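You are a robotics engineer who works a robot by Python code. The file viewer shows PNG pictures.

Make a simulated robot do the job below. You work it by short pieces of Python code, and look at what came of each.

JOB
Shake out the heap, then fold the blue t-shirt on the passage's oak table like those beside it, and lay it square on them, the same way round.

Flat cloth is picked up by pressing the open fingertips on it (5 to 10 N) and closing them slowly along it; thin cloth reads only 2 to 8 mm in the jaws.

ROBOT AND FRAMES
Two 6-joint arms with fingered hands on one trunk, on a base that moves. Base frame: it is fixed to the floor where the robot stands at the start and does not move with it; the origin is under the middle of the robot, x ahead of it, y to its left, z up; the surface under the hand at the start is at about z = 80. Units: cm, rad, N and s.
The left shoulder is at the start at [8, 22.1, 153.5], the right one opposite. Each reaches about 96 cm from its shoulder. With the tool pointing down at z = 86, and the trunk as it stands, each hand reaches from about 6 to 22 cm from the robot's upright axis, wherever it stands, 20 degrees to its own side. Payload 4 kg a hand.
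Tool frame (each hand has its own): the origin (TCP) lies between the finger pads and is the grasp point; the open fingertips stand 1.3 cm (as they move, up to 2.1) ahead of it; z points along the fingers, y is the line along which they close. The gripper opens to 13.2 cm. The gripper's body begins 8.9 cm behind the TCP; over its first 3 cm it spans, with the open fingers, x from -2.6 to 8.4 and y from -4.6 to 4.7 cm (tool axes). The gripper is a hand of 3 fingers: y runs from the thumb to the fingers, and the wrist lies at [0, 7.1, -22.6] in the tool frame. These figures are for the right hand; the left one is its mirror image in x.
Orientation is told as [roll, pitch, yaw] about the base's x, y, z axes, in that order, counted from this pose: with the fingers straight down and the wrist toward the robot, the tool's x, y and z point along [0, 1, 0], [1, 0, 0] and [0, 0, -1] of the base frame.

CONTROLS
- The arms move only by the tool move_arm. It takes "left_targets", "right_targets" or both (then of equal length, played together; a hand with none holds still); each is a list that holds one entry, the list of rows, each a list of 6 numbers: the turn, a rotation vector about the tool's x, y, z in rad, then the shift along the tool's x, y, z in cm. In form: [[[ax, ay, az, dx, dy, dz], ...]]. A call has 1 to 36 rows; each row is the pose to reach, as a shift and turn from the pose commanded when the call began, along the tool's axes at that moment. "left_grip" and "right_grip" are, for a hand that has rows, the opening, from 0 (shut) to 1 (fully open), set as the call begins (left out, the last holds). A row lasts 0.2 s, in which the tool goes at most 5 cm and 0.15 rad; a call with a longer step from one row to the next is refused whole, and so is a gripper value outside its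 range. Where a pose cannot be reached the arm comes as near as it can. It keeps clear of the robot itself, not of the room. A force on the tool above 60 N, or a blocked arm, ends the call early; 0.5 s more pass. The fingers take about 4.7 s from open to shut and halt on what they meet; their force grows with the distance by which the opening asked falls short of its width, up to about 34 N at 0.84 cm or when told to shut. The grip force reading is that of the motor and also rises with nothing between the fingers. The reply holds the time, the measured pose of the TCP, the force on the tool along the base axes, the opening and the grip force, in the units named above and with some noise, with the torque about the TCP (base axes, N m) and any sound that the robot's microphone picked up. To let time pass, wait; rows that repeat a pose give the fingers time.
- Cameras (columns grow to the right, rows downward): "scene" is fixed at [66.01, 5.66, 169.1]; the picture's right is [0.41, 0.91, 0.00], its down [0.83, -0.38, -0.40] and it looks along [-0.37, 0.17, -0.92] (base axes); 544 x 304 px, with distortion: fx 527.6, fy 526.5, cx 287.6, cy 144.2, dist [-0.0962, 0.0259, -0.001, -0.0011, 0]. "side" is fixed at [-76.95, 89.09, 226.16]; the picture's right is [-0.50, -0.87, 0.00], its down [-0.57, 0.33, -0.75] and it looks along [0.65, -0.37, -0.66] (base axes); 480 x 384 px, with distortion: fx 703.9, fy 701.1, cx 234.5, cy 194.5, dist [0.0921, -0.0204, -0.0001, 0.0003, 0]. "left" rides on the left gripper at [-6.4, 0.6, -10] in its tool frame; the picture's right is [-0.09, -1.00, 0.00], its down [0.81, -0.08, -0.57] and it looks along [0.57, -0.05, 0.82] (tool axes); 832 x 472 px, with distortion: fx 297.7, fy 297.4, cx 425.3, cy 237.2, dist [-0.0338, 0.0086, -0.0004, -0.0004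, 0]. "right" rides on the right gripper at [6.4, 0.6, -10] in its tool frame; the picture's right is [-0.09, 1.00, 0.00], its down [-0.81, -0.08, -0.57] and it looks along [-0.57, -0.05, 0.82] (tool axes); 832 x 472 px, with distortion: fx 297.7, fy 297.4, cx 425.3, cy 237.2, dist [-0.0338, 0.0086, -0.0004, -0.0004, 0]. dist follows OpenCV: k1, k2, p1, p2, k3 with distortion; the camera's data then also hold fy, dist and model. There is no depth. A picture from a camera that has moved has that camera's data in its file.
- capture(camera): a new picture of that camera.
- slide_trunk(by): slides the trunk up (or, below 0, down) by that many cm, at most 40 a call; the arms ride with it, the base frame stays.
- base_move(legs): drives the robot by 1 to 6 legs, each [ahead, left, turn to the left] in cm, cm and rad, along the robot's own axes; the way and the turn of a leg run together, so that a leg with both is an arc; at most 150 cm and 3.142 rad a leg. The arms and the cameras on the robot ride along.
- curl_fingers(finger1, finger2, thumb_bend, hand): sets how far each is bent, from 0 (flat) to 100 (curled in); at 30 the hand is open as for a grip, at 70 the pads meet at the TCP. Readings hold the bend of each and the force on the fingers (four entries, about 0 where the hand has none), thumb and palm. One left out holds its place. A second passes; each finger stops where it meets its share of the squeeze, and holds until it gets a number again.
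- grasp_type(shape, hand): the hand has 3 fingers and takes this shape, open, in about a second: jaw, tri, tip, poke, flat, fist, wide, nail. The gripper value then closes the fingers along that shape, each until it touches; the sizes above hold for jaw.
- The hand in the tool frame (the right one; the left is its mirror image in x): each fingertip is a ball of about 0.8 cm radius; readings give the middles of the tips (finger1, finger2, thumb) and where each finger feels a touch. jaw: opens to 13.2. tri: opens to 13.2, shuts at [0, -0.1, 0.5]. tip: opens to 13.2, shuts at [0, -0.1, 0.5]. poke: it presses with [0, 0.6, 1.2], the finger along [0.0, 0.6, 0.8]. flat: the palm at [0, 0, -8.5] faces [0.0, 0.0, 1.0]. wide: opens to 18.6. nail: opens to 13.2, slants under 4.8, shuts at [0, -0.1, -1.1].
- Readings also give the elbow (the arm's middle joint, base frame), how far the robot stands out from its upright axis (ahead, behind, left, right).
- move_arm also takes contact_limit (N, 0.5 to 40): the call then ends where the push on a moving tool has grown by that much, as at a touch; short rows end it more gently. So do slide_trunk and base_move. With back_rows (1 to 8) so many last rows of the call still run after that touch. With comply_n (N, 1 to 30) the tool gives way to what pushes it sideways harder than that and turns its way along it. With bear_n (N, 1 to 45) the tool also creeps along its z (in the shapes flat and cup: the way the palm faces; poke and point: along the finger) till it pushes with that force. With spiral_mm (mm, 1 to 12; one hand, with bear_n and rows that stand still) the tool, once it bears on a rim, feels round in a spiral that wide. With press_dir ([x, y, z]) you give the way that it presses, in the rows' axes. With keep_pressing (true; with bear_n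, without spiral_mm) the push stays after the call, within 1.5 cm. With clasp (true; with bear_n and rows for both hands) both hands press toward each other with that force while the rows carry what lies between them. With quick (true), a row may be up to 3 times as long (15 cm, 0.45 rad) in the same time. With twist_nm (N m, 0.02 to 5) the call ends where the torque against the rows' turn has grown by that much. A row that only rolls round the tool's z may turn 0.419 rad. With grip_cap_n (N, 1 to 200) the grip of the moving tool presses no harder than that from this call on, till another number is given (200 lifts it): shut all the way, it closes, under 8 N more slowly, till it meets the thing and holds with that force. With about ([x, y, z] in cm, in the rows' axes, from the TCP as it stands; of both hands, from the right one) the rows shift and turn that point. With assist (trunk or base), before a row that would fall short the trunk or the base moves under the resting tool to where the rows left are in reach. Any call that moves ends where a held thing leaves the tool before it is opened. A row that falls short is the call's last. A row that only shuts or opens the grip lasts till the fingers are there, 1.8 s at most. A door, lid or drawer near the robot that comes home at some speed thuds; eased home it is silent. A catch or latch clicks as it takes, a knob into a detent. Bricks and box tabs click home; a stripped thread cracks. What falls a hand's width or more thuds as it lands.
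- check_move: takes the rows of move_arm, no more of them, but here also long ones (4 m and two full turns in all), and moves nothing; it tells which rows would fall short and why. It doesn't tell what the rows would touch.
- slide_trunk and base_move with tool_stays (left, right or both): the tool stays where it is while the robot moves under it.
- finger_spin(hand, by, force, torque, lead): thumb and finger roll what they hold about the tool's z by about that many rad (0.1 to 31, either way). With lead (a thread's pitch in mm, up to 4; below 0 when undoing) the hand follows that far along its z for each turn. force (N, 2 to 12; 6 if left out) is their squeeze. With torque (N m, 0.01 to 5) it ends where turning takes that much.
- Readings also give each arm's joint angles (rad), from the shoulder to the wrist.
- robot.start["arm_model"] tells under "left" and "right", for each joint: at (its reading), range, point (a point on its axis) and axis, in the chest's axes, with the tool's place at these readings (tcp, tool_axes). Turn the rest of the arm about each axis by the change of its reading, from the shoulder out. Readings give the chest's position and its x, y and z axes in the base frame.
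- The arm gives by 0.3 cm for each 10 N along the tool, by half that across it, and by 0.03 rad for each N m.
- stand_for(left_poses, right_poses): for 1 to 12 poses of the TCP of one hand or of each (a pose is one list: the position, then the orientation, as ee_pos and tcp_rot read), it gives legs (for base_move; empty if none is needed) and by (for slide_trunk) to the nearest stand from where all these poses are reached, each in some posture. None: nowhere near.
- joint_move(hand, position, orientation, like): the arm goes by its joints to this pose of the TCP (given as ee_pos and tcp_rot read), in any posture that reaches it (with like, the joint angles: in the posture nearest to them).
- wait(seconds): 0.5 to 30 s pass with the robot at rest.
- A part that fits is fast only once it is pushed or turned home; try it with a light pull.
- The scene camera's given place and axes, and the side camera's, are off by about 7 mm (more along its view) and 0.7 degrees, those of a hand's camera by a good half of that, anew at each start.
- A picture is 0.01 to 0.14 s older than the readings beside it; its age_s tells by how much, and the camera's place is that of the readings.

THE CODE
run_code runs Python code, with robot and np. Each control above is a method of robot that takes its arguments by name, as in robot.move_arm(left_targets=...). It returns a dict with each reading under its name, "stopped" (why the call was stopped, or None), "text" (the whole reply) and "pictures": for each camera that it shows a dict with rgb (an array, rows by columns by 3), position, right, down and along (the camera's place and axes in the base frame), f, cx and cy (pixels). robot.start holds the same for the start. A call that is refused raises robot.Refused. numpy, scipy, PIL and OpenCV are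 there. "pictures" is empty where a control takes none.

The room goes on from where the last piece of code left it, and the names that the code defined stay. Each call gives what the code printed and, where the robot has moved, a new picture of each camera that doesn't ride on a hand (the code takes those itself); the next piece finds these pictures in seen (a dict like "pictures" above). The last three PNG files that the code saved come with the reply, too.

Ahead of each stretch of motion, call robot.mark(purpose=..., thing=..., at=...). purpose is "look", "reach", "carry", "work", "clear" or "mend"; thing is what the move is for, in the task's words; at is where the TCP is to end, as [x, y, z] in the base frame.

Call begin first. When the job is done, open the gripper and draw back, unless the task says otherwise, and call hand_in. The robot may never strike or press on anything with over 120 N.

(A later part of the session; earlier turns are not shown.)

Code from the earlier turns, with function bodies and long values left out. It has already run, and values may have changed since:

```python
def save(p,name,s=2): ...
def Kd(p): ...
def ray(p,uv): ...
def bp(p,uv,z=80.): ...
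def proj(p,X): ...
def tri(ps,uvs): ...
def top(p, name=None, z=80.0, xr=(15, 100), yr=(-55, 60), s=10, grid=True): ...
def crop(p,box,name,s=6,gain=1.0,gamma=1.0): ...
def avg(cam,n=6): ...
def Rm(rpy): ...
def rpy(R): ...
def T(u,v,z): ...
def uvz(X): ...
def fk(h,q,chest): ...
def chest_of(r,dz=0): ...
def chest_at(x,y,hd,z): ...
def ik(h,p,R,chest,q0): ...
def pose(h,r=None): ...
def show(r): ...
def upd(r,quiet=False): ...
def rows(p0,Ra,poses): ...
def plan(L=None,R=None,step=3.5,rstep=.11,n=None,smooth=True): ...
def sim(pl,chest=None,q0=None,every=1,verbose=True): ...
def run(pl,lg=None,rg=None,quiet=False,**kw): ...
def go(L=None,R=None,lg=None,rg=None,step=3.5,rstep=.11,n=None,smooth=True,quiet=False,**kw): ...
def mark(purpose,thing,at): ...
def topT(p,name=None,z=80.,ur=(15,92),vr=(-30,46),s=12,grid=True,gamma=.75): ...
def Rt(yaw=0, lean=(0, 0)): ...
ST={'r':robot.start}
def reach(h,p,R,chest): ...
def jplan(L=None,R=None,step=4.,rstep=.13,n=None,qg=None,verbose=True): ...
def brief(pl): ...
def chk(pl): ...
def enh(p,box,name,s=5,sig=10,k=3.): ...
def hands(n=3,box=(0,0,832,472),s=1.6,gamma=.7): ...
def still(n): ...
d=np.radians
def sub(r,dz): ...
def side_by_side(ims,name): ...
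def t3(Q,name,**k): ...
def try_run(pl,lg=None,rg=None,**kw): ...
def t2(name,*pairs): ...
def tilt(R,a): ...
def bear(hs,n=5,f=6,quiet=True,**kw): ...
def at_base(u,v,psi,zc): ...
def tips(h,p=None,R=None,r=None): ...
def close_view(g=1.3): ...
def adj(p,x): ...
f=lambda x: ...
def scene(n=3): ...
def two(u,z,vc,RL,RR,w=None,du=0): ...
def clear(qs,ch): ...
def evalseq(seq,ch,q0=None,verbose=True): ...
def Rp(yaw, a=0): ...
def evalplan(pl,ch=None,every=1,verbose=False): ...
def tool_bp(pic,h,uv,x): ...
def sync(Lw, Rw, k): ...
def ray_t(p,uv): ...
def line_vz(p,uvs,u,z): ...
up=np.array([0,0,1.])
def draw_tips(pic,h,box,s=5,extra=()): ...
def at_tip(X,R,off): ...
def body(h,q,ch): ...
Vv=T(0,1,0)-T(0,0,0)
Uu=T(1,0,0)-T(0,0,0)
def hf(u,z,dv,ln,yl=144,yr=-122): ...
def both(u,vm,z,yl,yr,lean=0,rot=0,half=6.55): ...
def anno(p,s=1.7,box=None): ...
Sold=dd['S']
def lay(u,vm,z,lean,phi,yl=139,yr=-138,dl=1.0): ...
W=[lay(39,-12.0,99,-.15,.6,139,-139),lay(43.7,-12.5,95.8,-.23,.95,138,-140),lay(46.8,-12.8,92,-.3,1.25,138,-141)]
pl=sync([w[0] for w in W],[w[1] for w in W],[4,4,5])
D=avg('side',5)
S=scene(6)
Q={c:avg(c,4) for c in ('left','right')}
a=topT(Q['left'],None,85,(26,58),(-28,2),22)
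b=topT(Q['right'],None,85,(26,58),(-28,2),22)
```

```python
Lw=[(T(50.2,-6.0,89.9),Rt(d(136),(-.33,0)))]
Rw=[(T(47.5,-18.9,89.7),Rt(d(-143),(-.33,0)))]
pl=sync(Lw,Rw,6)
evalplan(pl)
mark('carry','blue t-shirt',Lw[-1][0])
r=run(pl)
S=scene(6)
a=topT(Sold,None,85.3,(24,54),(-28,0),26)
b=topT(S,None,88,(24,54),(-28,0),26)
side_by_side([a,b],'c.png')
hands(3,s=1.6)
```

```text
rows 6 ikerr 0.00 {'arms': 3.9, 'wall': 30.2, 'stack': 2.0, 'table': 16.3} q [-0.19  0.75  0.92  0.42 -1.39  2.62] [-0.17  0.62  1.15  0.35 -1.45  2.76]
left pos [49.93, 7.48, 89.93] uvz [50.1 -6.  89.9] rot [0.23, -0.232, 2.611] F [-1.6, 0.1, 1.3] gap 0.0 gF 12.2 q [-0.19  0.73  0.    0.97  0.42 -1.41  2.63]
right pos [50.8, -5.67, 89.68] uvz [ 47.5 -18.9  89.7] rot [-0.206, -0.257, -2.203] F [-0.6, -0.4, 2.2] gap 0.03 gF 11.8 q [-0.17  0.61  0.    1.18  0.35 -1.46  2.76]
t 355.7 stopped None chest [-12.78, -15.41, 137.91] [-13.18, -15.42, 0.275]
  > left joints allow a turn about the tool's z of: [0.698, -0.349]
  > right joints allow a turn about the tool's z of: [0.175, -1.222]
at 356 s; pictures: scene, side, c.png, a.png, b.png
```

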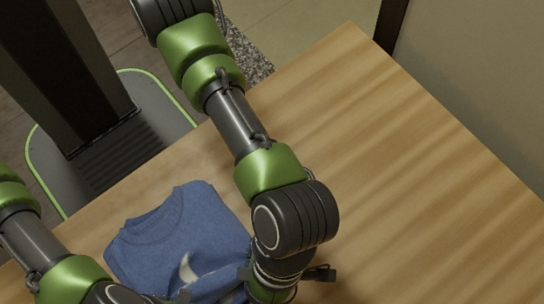

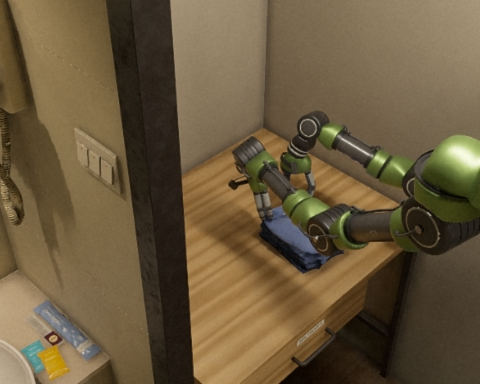

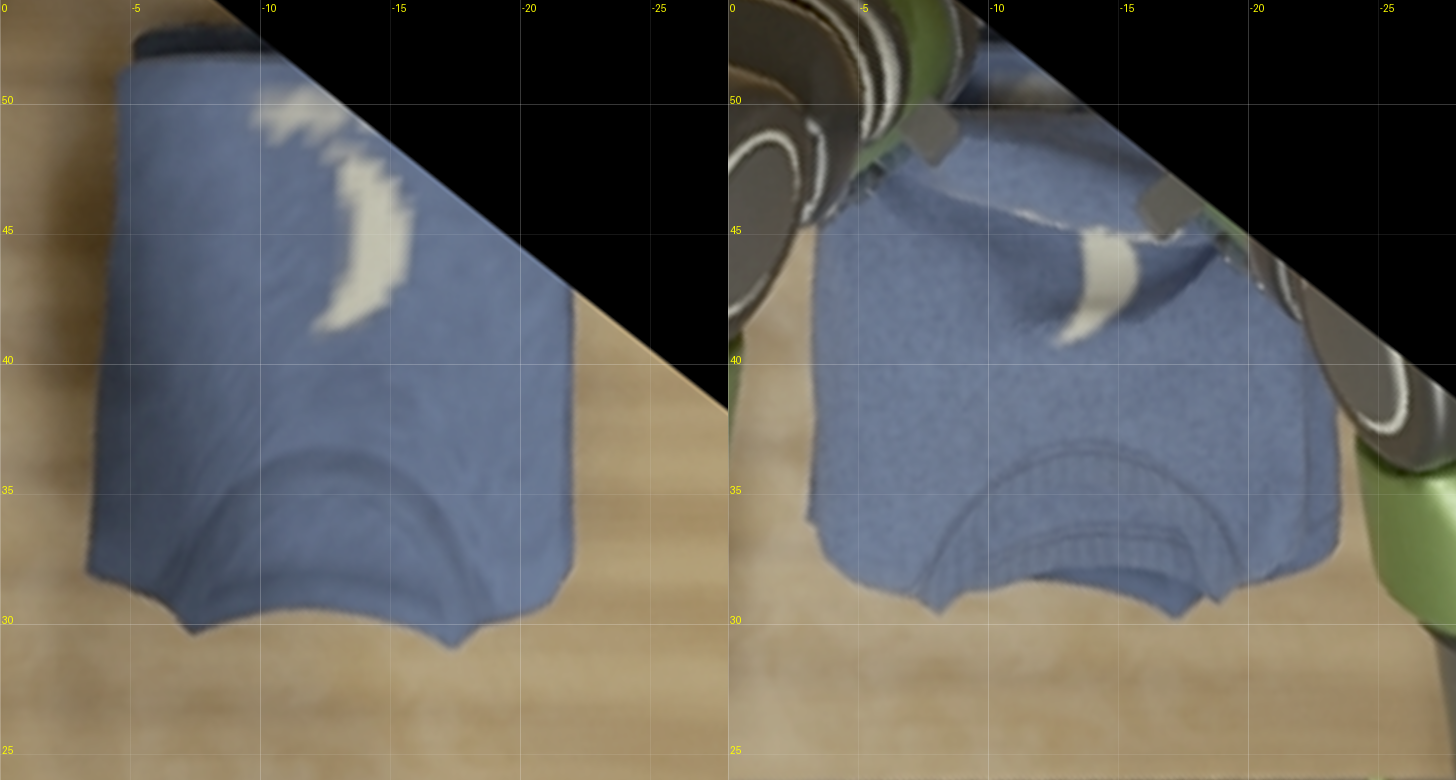

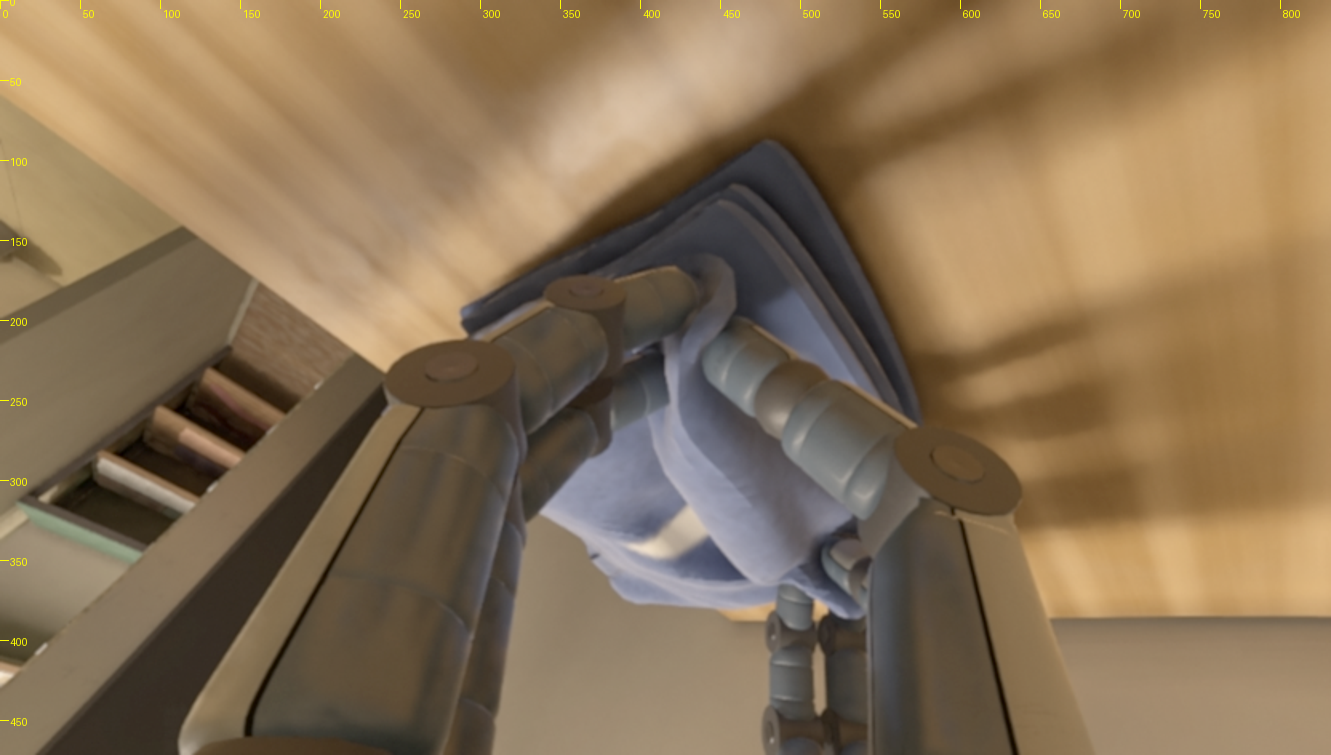

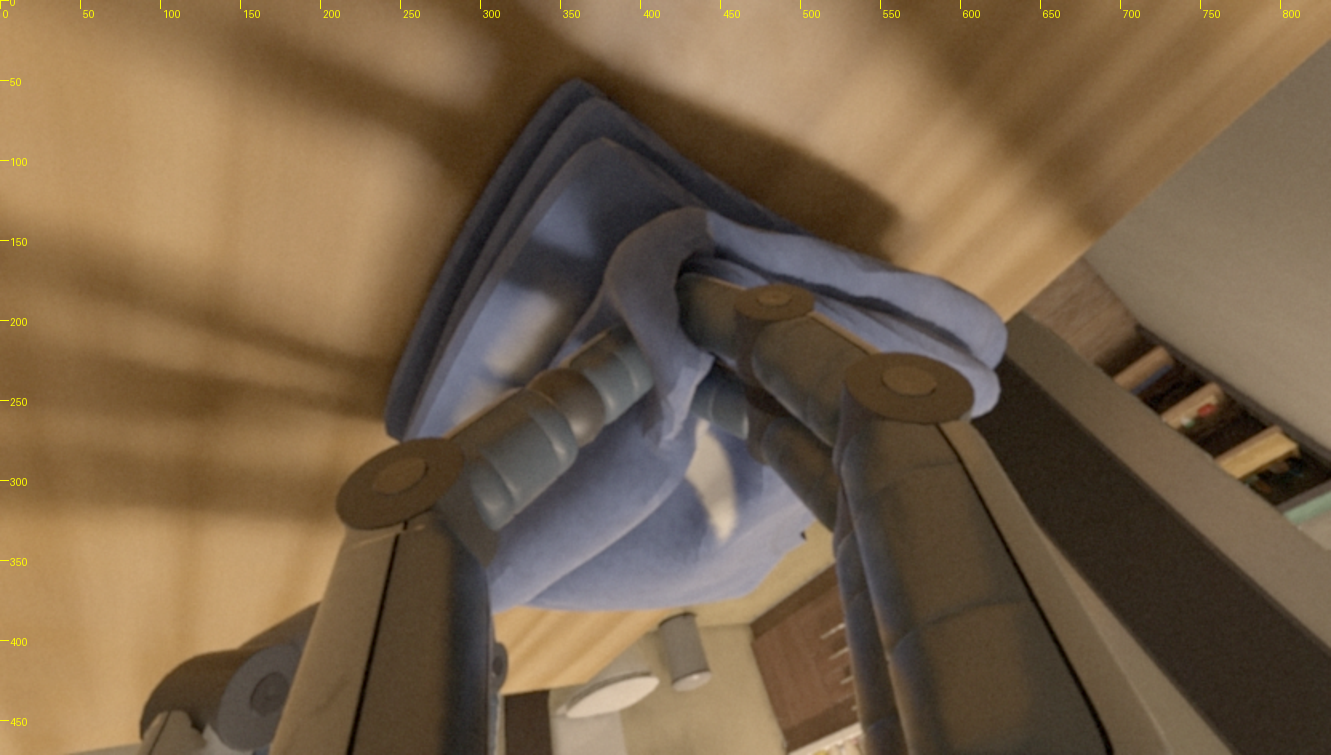

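```python
RL2=Rt(d(138),(-.47,0)); RR2=Rt(d(-144),(-.47,0))
pl=sync([(T(50.3,-5.9,89.3),RL2)],[(T(47.6,-18.9,89.2),RR2)],3)
evalplan(pl); print(chk(pl)['text'][:60])
```

```text
rows 3 ikerr 0.00 {'arms': 4.0, 'wall': 30.0, 'stack': 1.5, 'table': 15.1} q [-0.18  0.92  0.57  0.43 -1.35  2.63] [-0.17  0.74  0.92  0.36 -1.47  2.78]
every row is in reach
every row is in reach
left fingertips at the last pose, as n
at 356 s; pictures: scene, side
```

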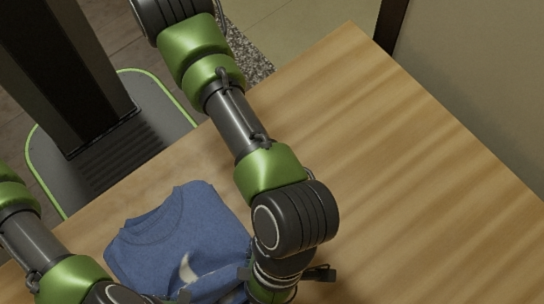

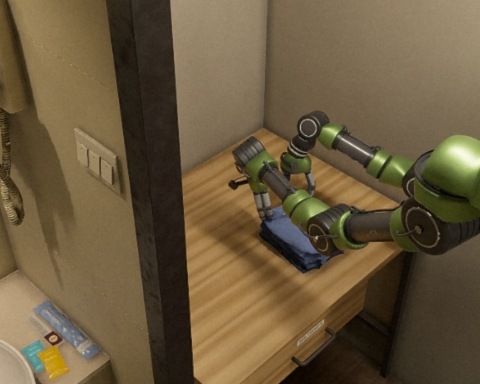

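```python
mark('carry','blue t-shirt',T(50.3,-5.9,89.3))
r=run(pl,quiet=True)
mark('clear','blue t-shirt',T(50.6,-5.6,90))
pl=sync([(T(50.6,-5.6,89.9),RL2)],[(T(47.9,-19.2,89.8),RR2)],4)
r=run(pl,.27,.27)
hands(3,s=1.6)
```

```text
left pos [50.29, 7.95, 89.93] uvz [50.6 -5.6 89.9] rot [0.328, -0.342, 2.62] F [-0.2, 0.0, 1.3] gap 3.67 gF 0.1 q [-0.18  0.89  0.    0.66  0.43 -1.39  2.65]
right pos [51.27, -5.9, 89.67] uvz [ 47.9 -19.2  89.7] rot [-0.285, -0.379, -2.196] F [-0.5, -0.4, 0.2] gap 3.67 gF 0.0 q [-0.16  0.73  0.    0.96  0.35 -1.5   2.79]
t 358.9 stopped None chest [-12.7, -15.38, 137.91] [-13.18, -15.41, 0.275]
  > left joints allow a turn about the tool's z of: [0.175, -0.349]
  > right joints allow a turn about the tool's z of: [0.175, -0.873]
at 359 s; pictures: scene, side, a.png, b.png
```

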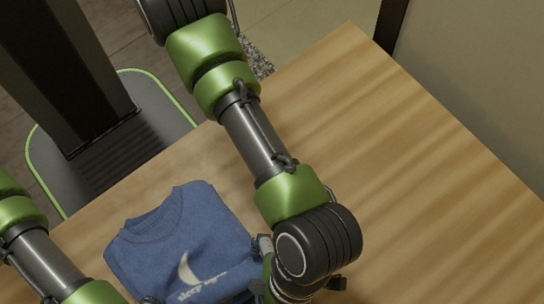

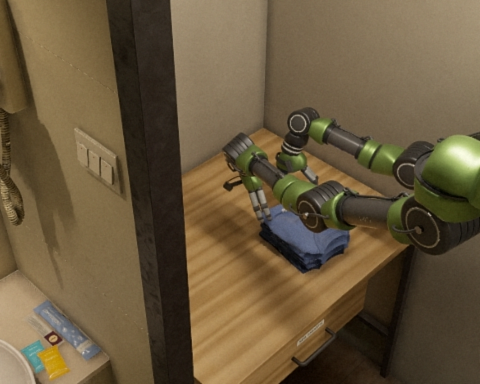

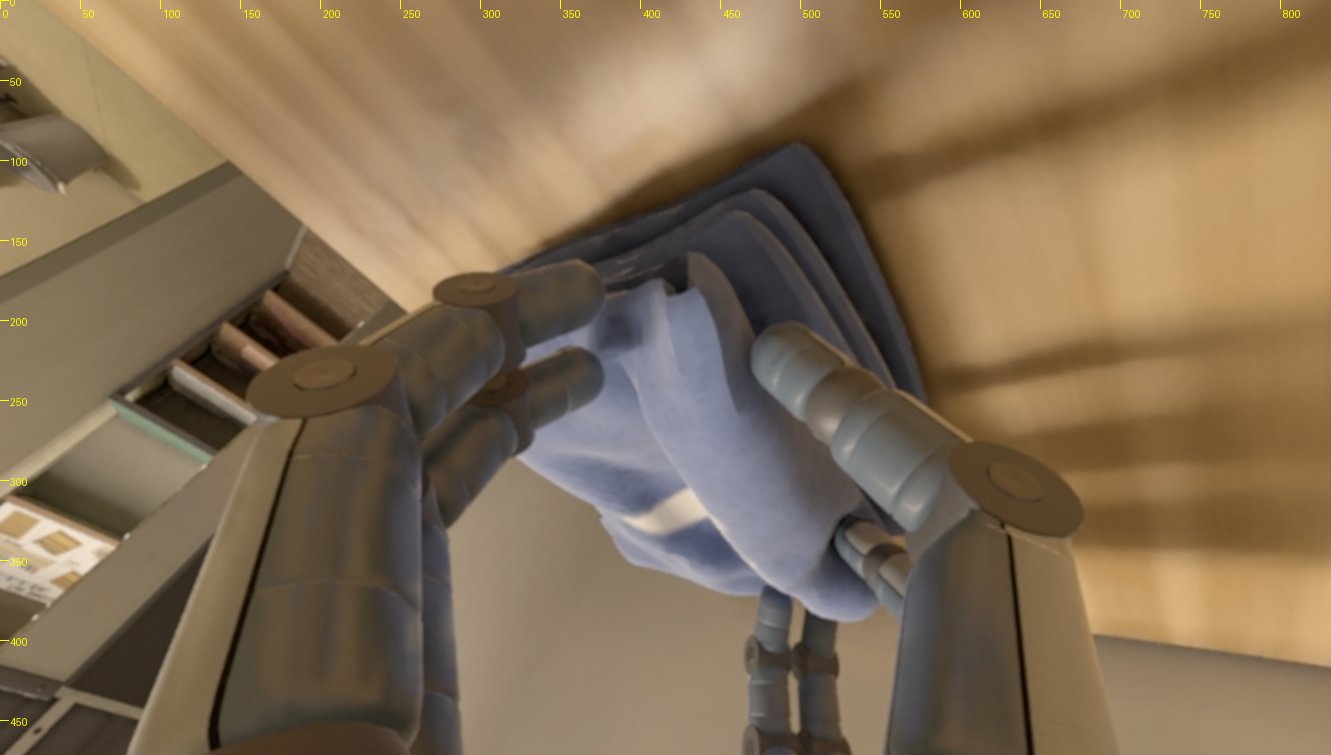

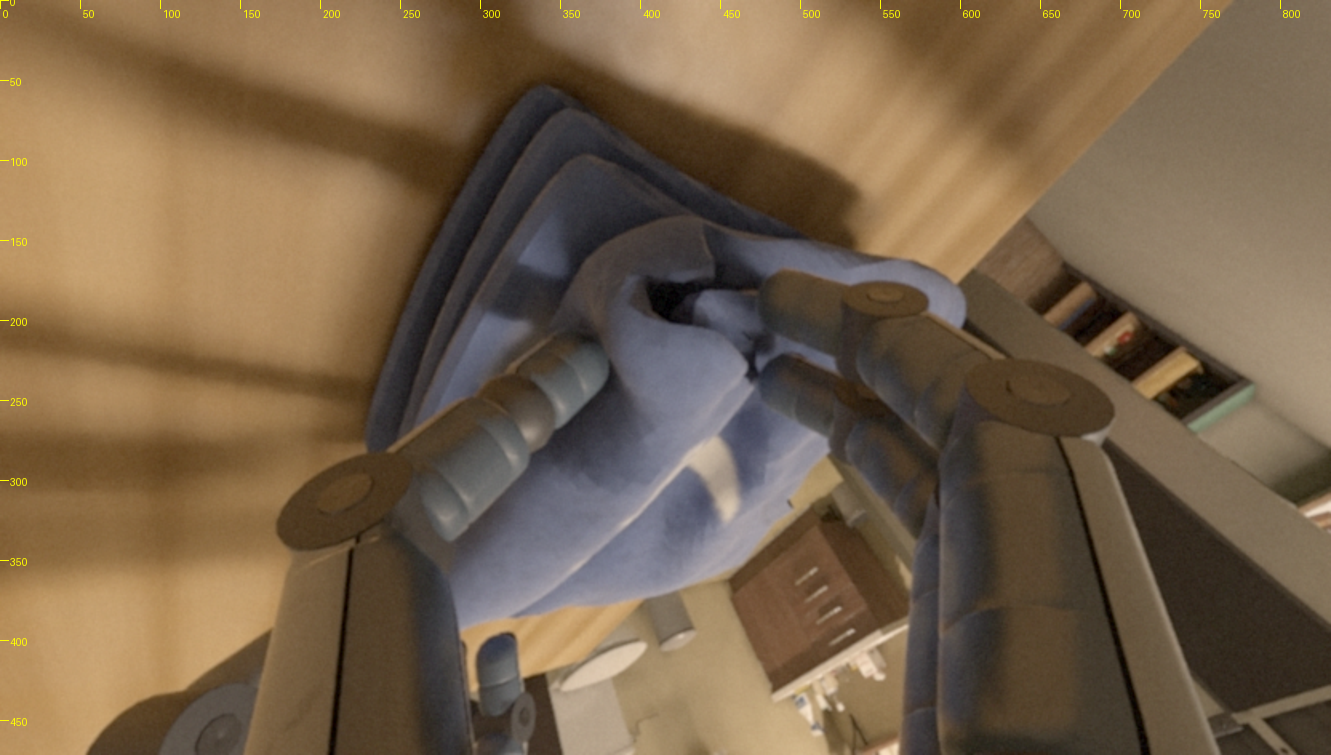

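```python
Lw=[(T(52.2,-5.2,92.5),Rt(d(138),(-.36,0))),(T(53,-3,99),Rt(d(138),(-.15,0)))]
Rw=[(T(49.6,-19.6,92.4),Rt(d(-143),(-.36,0))),(T(51,-22,99),Rt(d(-138),(-.15,0)))]
pl=sync(Lw,Rw,[5,5])
evalplan(pl)
mark('clear','blue t-shirt',Lw[-1][0])
r=run(pl)
hands(3,s=1.6)
```

```text
rows 10 ikerr 0.00 {'arms': 4.7, 'wall': 29.1, 'stack': 2.2, 'table': 15.9} q [-0.15  0.73  1.24  0.38 -1.51  2.66] [-0.11  0.66  1.36  0.39 -1.57  2.65]
left pos [51.84, 11.08, 99.03] uvz [52.9 -3.  99. ] rot [0.099, -0.115, 2.672] F [-1.2, 0.5, 0.8] gap 3.67 gF 0.2 q [-0.15  0.72  0.    1.27  0.38 -1.52  2.66]
right pos [54.92, -7.83, 98.99] uvz [ 50.9 -22.   99. ] rot [-0.105, -0.11, -2.135] F [-0.2, -0.3, -0.5] gap 3.61 gF 0.0 q [-0.11  0.65  0.    1.4   0.4  -1.58  2.66]
t 361.4 stopped None chest [-12.73, -15.41, 137.91] [-13.18, -15.41, 0.275]
  > left joints allow a turn about the tool's z of: [1.396, -0.349]
  > right joints allow a turn about the tool's z of: [0.349, -1.047]
at 361 s; pictures: scene, side, a.png, b.png
```

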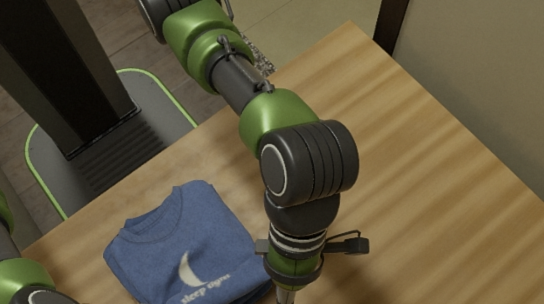

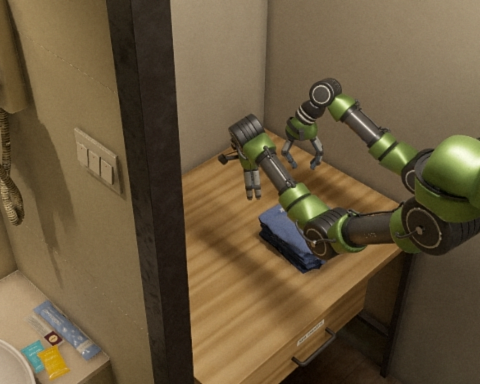

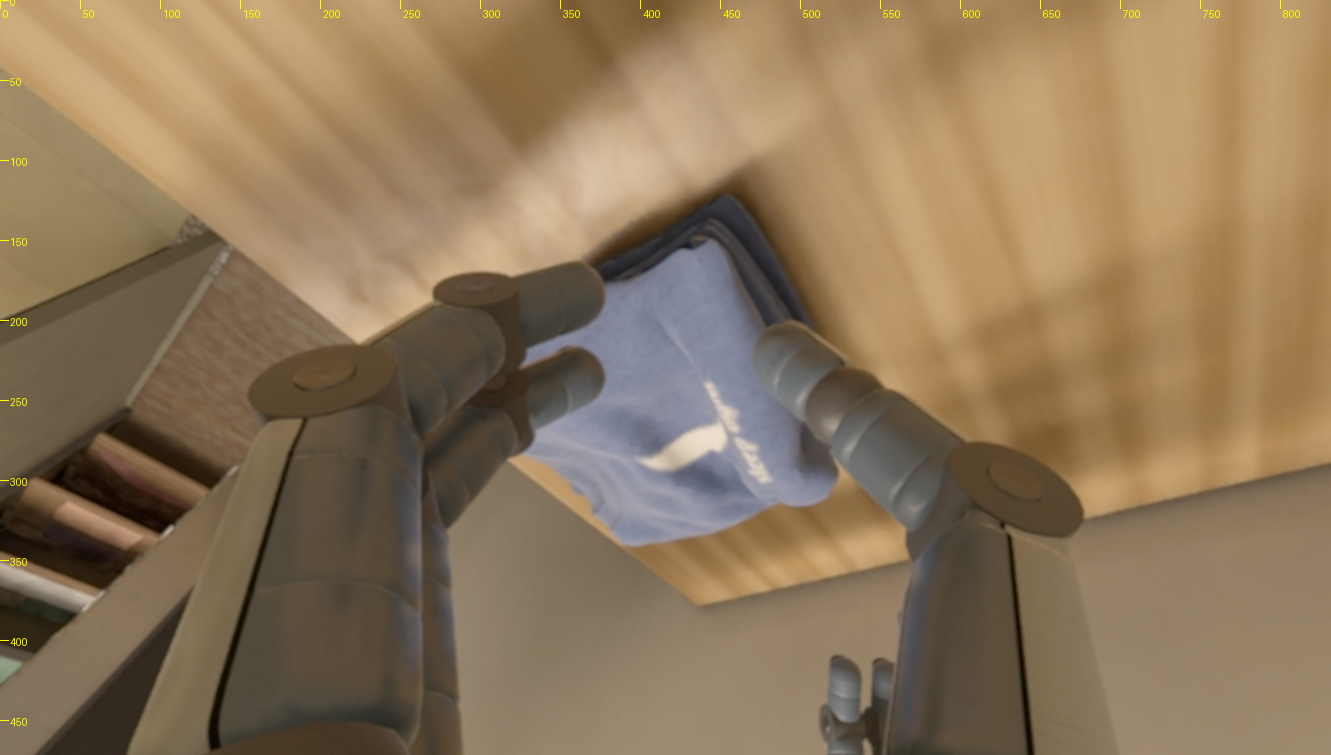

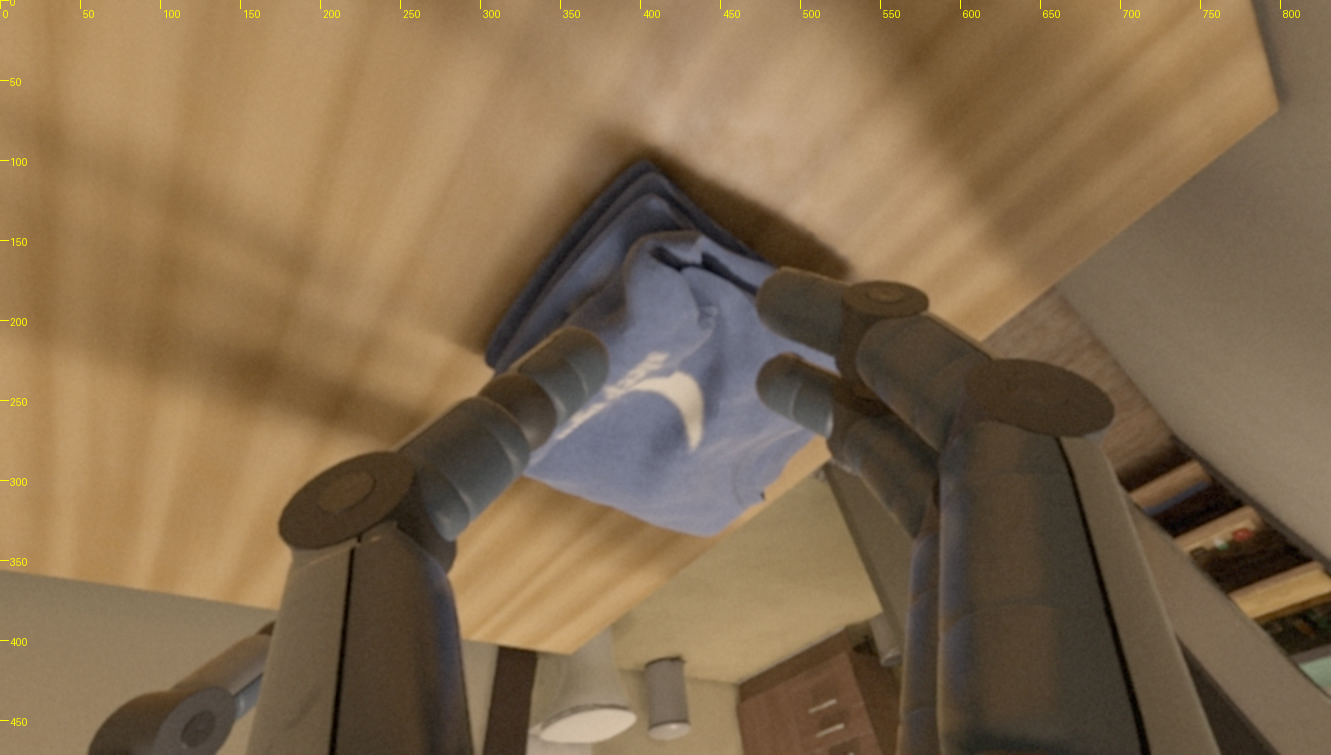

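```python
S=scene(6); Q={c:avg(c,6) for c in ('left','right')}; D=avg('side',6)
crop(Q['right'],(290,90,540,345),'a.png',4.5,1.0,.8)
crop(Q['left'],(310,110,560,350),'b.png',4.5,1.0,.8)
a=topT(Sold,None,85.3,(24,56),(-28,1),22)
b=topT(S,None,88,(24,56),(-28,1),22)
side_by_side([a,b],'c.png')
```

```text
at 361 s; pictures: a.png, b.png, c.png
```

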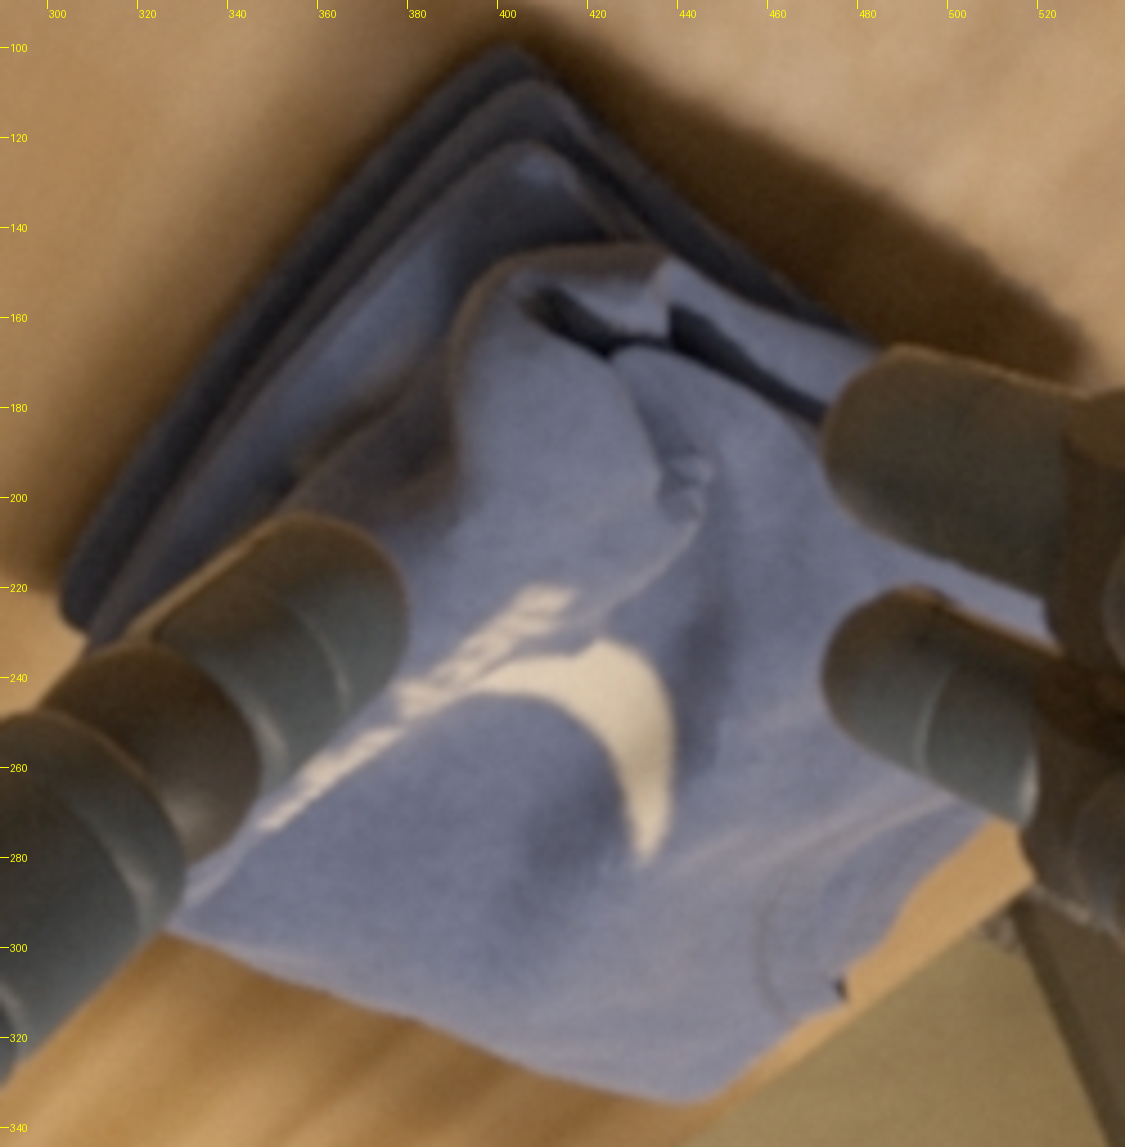

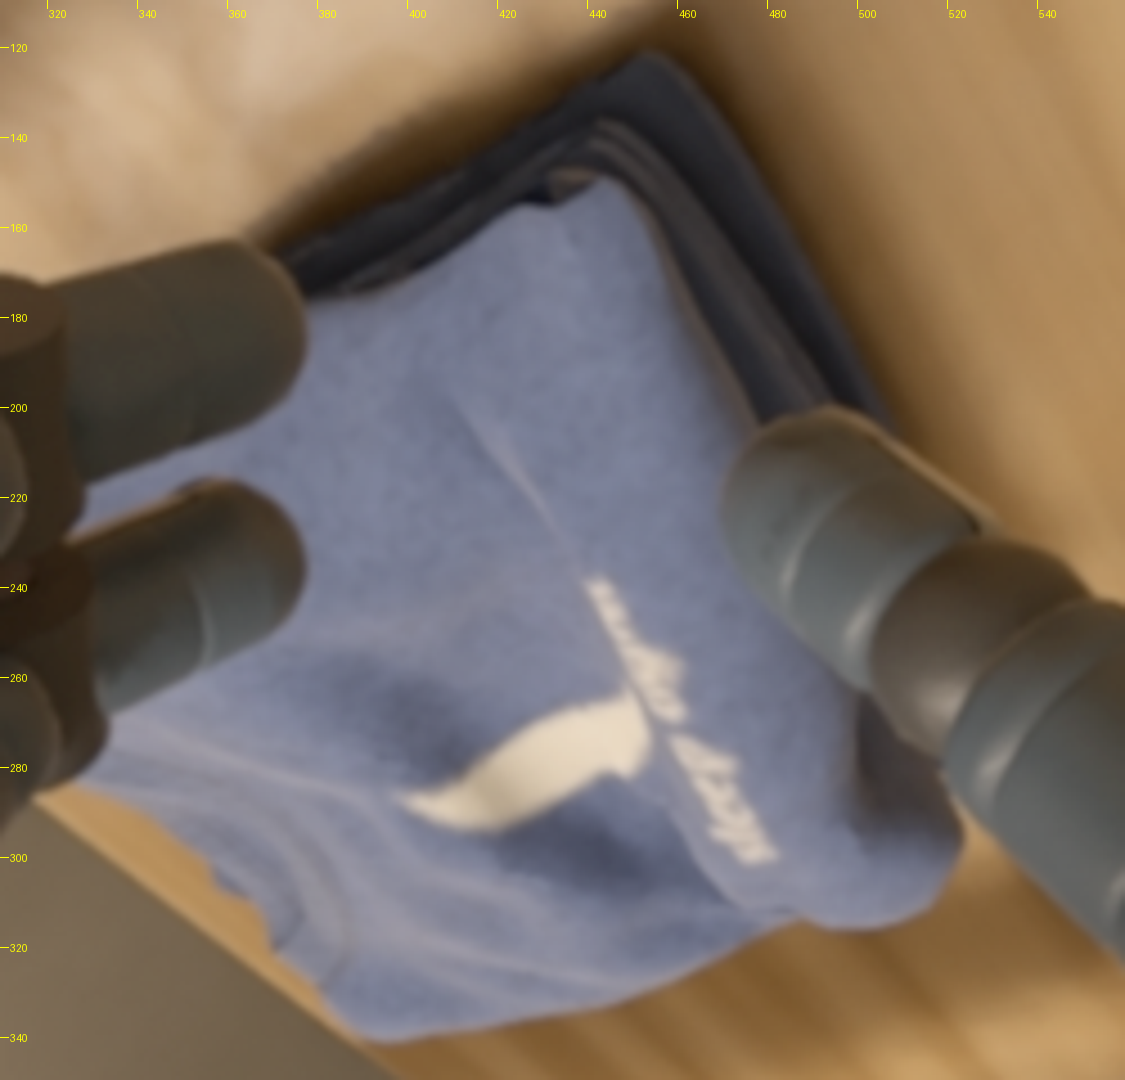

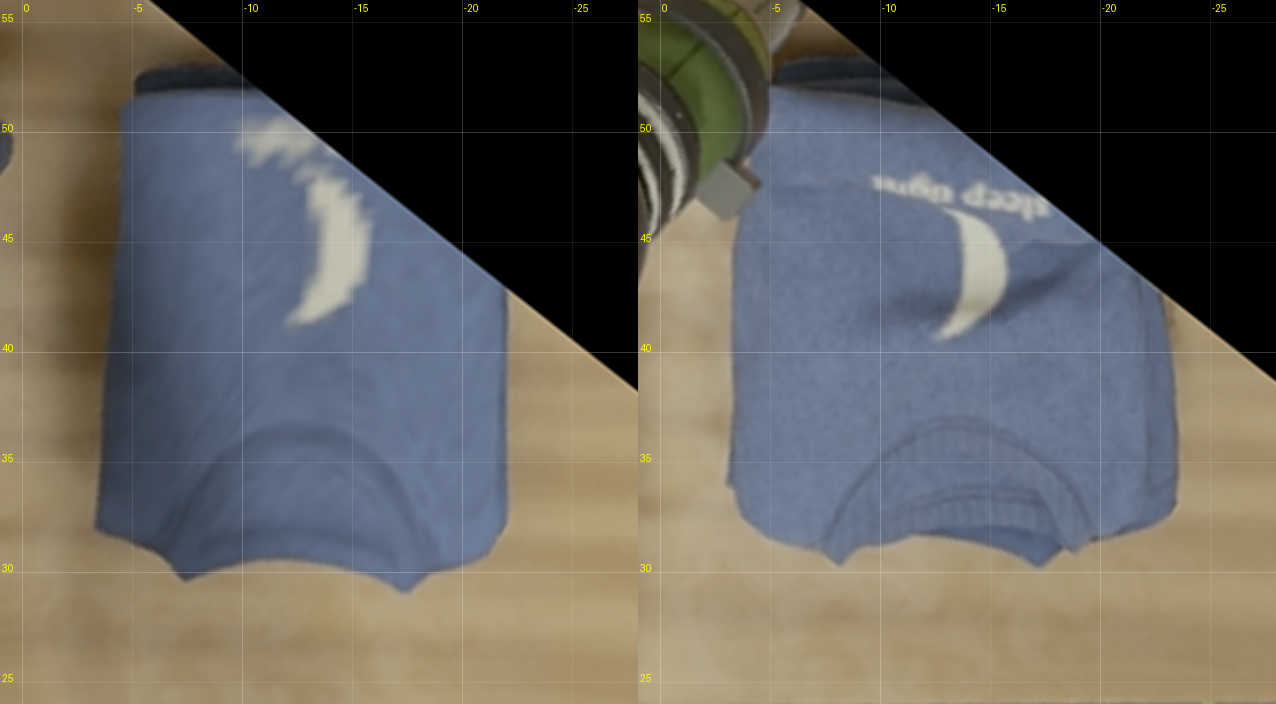

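```python
t3(Q,'text L',left=(441,239),right=(348,273))
t3(Q,'text R',left=(480,300),right=(414,222))
t3(Q,'moon tip',left=(397,287),right=(433,281))
t3(Q,'moon notch',left=(449,282),right=(422,232))
t3(Q,'far R corner',left=(523,295),right=(402,150))
t3(Q,'pleat R end',left=(478,313),right=(446,197))
t3(Q,'neck R',left=(379,327),right=(520,270))
t3(Q,'neck L',left=(320,283),right=(477,311))
ims=[topT(Q[c],None,88.5,(26,58),(-28,2),22) for c in ('left','right')]
side_by_side(ims,'a.png')
crop(D,(240,180,360,290),'b.png',8,1.0,.65)
crop(S,(90,160,290,304),'c.png',6,1.0,.8)
```

```text
text L [48.4 -9.5 90.4] [0.11, 0.11]
text R [ 47.2 -17.2  90.8] [0.12, 0.12]
moon tip [ 41.3 -12.3  90.4] [0.06, 0.06]
moon notch [ 44.9 -15.6  88.8] [0.02, 0.02]
far R corner [ 50.3 -20.7  88.8] [0.1, 0.1]
pleat R end [ 45.8 -19.8  89.9] [0.15, 0.15]
neck R [ 34.2 -17.2  89.7] [0.07, 0.07]
neck L [32.1 -9.2 88.5] [0.07, 0.07]
at 361 s; pictures: a.png, b.png, c.png
```

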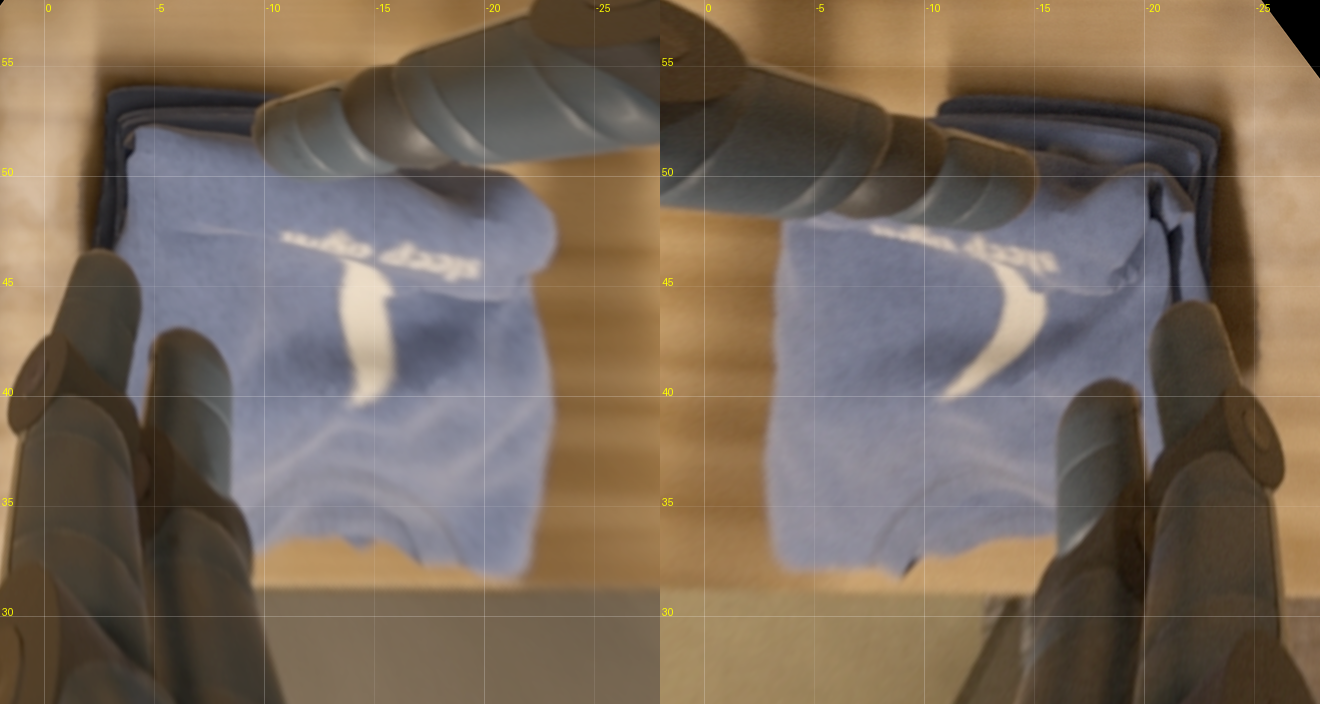

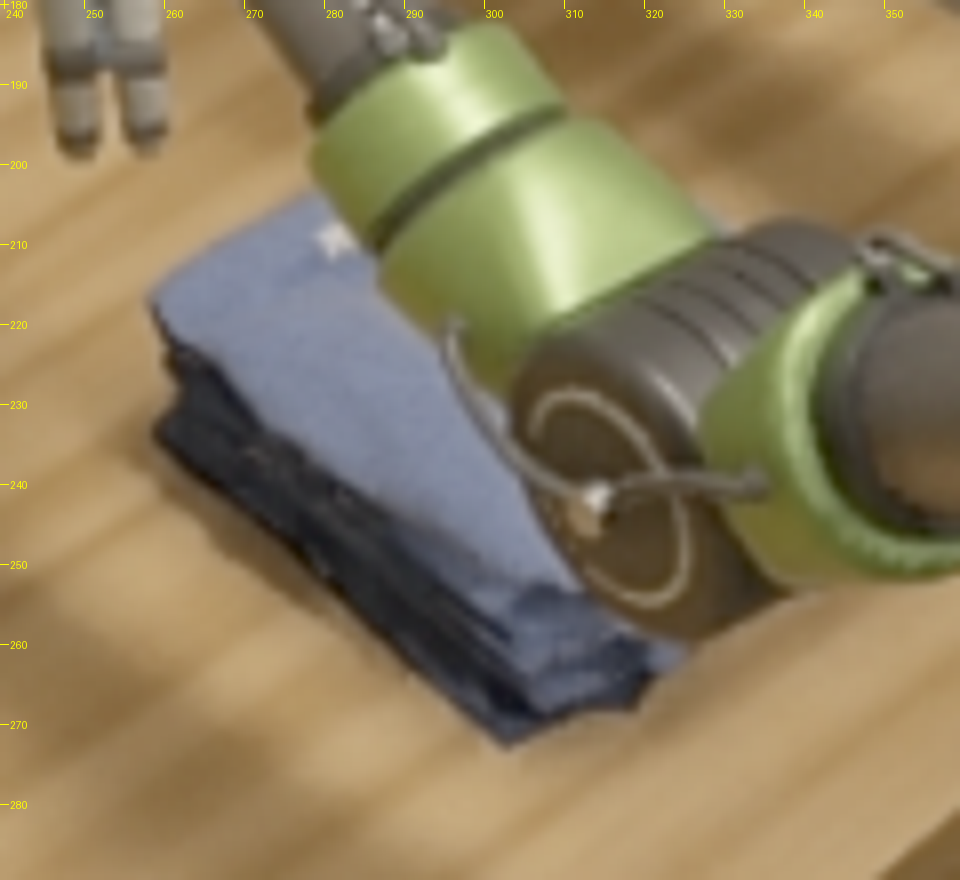

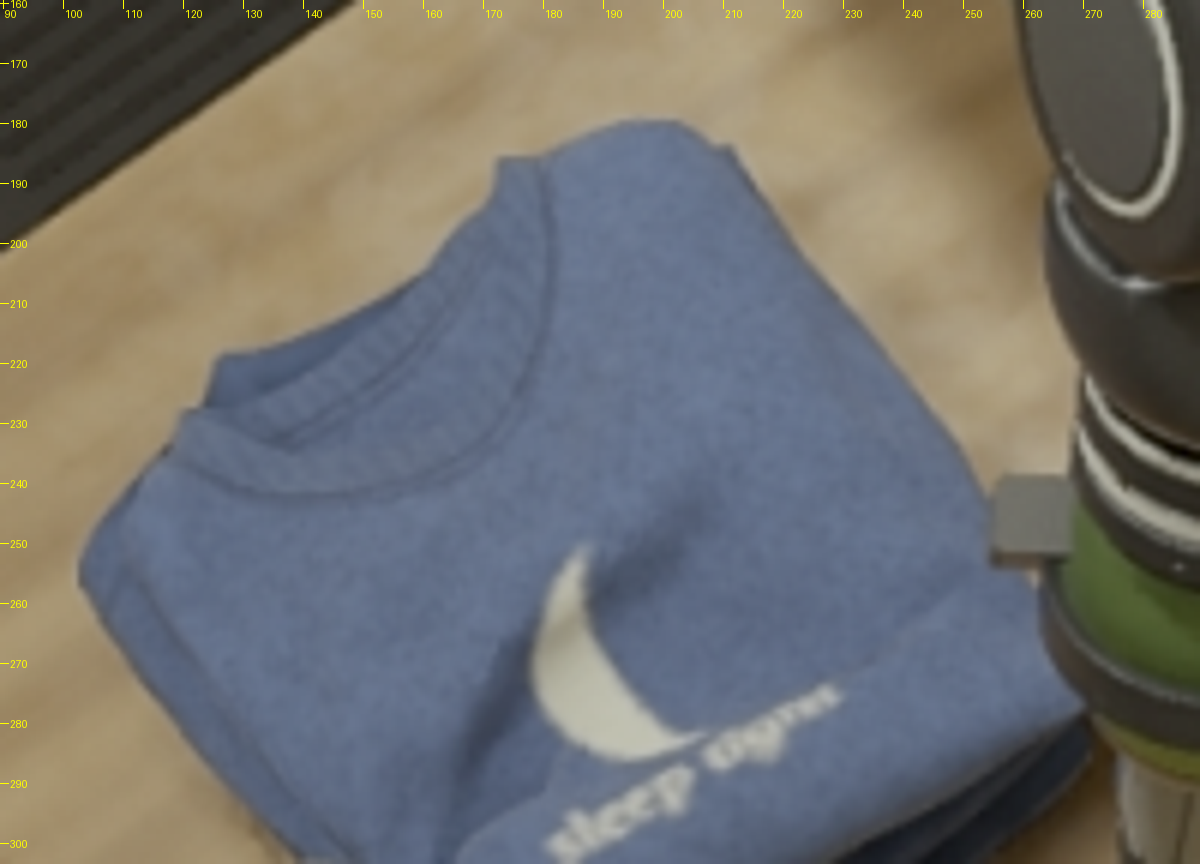

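```python
import cv2
from scipy import ndimage as ndi
def warp(p,z,us,vs):
    U,V=np.meshgrid(us,vs,indexing='ij')
    X=U[...,None]*Uu+V[...,None]*Vv+np.array([0,0,z])+T(0,0,0)
    uv=proj(p,X.reshape(-1,3)).reshape(len(us),len(vs),2).astype(np.float32)
    im=cv2.remap(p['rgb'].astype(np.float32),uv[...,0],uv[...,1],cv2.INTER_LINEAR,borderValue=0)
    return im
def sweep(ps,us,vs,zs,sig=7):
    sc=[]
    for z in zs:
        fs=[];ms=[]
        for p in ps:
            im=warp(p,z,us,vs); g=np.log(im.sum(2)+10)
            m=((im[...,2]>im[...,0]*1.08)&(im[...,2]>im[...,1]*1.1)&(im.sum(2)>120))
            m=ndi.binary_erosion(ndi.binary_closing(m,iterations=8),iterations=2).astype(float)
            lo=ndi.gaussian_filter(g*m,10)/(ndi.gaussian_filter(m,10)+1e-6)
            fs.append((ndi.gaussian_filter(g,1.2)-lo)*m); ms.append(m)
        tot=0;wt=0
        for i in range(len(ps)):
            for j in range(i):
                m=ms[i]*ms[j]; w=ndi.gaussian_filter(m,sig)
                n=ndi.gaussian_filter(fs[i]*fs[j]*m,sig)/np.sqrt(ndi.gaussian_filter(fs[i]**2*m,sig)*ndi.gaussian_filter(fs[j]**2*m,sig)+1e-12)
                tot=tot+n*(w>.5); wt=wt+(w>.5)
        sc.append(tot/np.maximum(wt,1.5))
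    sc=np.array(sc); return zs[sc.argmax(0)],sc.max(0)
us=np.arange(54,28,-.125); vs=np.arange(-1,-25,-.125); zs=np.arange(85,93,.2)
Z,Cf=sweep([Q['left'],Q['right'],S],us,vs,zs)
print('     ',' '.join(f'{v:5.0f}' for v in vs[16::16]))
for i in range(16,len(us),12):
    print(f'{us[i]:5.1f}',' '.join((f'{Z[i,j]:5.1f}' if Cf[i,j]>.55 else '    .') for j in range(16,len(vs),16)))
Qb4,Sb4=Q,S
```

```text
-3    -5    -7    -9   -11   -13   -15   -17   -19   -21   -23
 52.0     .     .  91.4     .     .     .     .     .     .     .     .
 50.5     .     .  89.6  86.8     .  91.0     .     .     .     .     .
 49.0     .     .  89.6     .  90.4  90.6     .  90.8  91.0     .     .
 47.5     .  89.2  89.6  89.8  90.2  90.0  91.4  90.8  91.0     .     .
 46.0     .  89.2  89.8  89.6  89.8     .     .  90.4  90.8     .     .
 44.5     .     .     .  89.6  89.4     .     .  89.6  89.6     .     .
 43.0     .     .     .  90.0  89.6  88.8     .  90.0  89.6     .     .
 41.5     .     .     .  90.2  90.2  90.2  90.2  90.2  90.4     .     .
 40.0     .     .  90.6  90.2  90.4  90.2  90.2  90.0     .     .     .
 38.5     .     .     .     .     .     .  90.2     .     .     .     .
 37.0     .     .     .     .  90.4     .     .     .     .     .     .
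 35.5     .     .     .     .     .     .     .     .     .     .     .
 34.0     .     .     .     .     .     .     .     .     .     .     .
 32.5     .     .     .     .     .     .     .     .     .     .     .
 31.0     .     .     .     .     .     .     .     .     .     .     .
 29.5     .     .     .     .     .     .     .     .     .     .     .
at 361 s; pictures: none, as the robot has not moved
```

```python
ch=chest_of(ST['r'])
for a in (.3,-.3):
    print(a,'L z',np.round([Rp(120,a)[:,2]@Uu,Rp(120,a)[:,2]@Vv],2),'R z',np.round([Rp(-95,a)[:,2]@Uu,Rp(-95,a)[:,2]@Vv],2))
for yl,al,yr,ar in ((120,.3,-95,.2),(120,-.3,-95,-.2),(120,-.3,-95,.2),(120,.3,-95,-.2),(140,-.3,-100,-.2),(140,.3,-100,.2),(140,.3,-100,-.2),(140,-.3,-100,.2)):
    print(yl,al,yr,ar,end=' ')
    evalseq([{'left':(T(37,-10,88),Rp(yl,al)),'right':(T(47,-15.2,91),Rp(yr,ar))}],ch)
```

```text
0.3 L z [-0.26 -0.15] R z [ 0.29 -0.03]
-0.3 L z [0.26 0.15] R z [-0.29  0.03]
120 0.3 -95 0.2 Traceback (most recent call last):
  File "code178", line 6, in <module>
    evalseq([{'left':(T(37,-10,88),Rp(yl,al)),'right':(T(47,-15.2,91),Rp(yr,ar))}],ch)
                      ~^^^^^^^^^^^
ValueError: operands could not be broadcast together with shapes (3,) (208,192)
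at 361 s; pictures: none, as the robot has not moved
```

```python
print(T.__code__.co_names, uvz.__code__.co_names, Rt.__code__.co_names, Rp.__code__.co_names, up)
import dis; dis.dis(T)
```

```text
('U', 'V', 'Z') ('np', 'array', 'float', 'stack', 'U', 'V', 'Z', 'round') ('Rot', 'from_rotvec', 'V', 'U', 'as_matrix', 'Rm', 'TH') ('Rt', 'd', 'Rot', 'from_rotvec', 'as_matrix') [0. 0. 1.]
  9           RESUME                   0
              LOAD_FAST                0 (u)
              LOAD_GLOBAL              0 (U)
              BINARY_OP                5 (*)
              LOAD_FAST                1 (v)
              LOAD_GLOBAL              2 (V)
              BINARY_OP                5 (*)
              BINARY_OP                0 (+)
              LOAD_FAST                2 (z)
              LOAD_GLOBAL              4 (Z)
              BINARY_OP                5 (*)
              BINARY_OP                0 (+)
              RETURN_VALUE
at 361 s; pictures: none, as the robot has not moved
```

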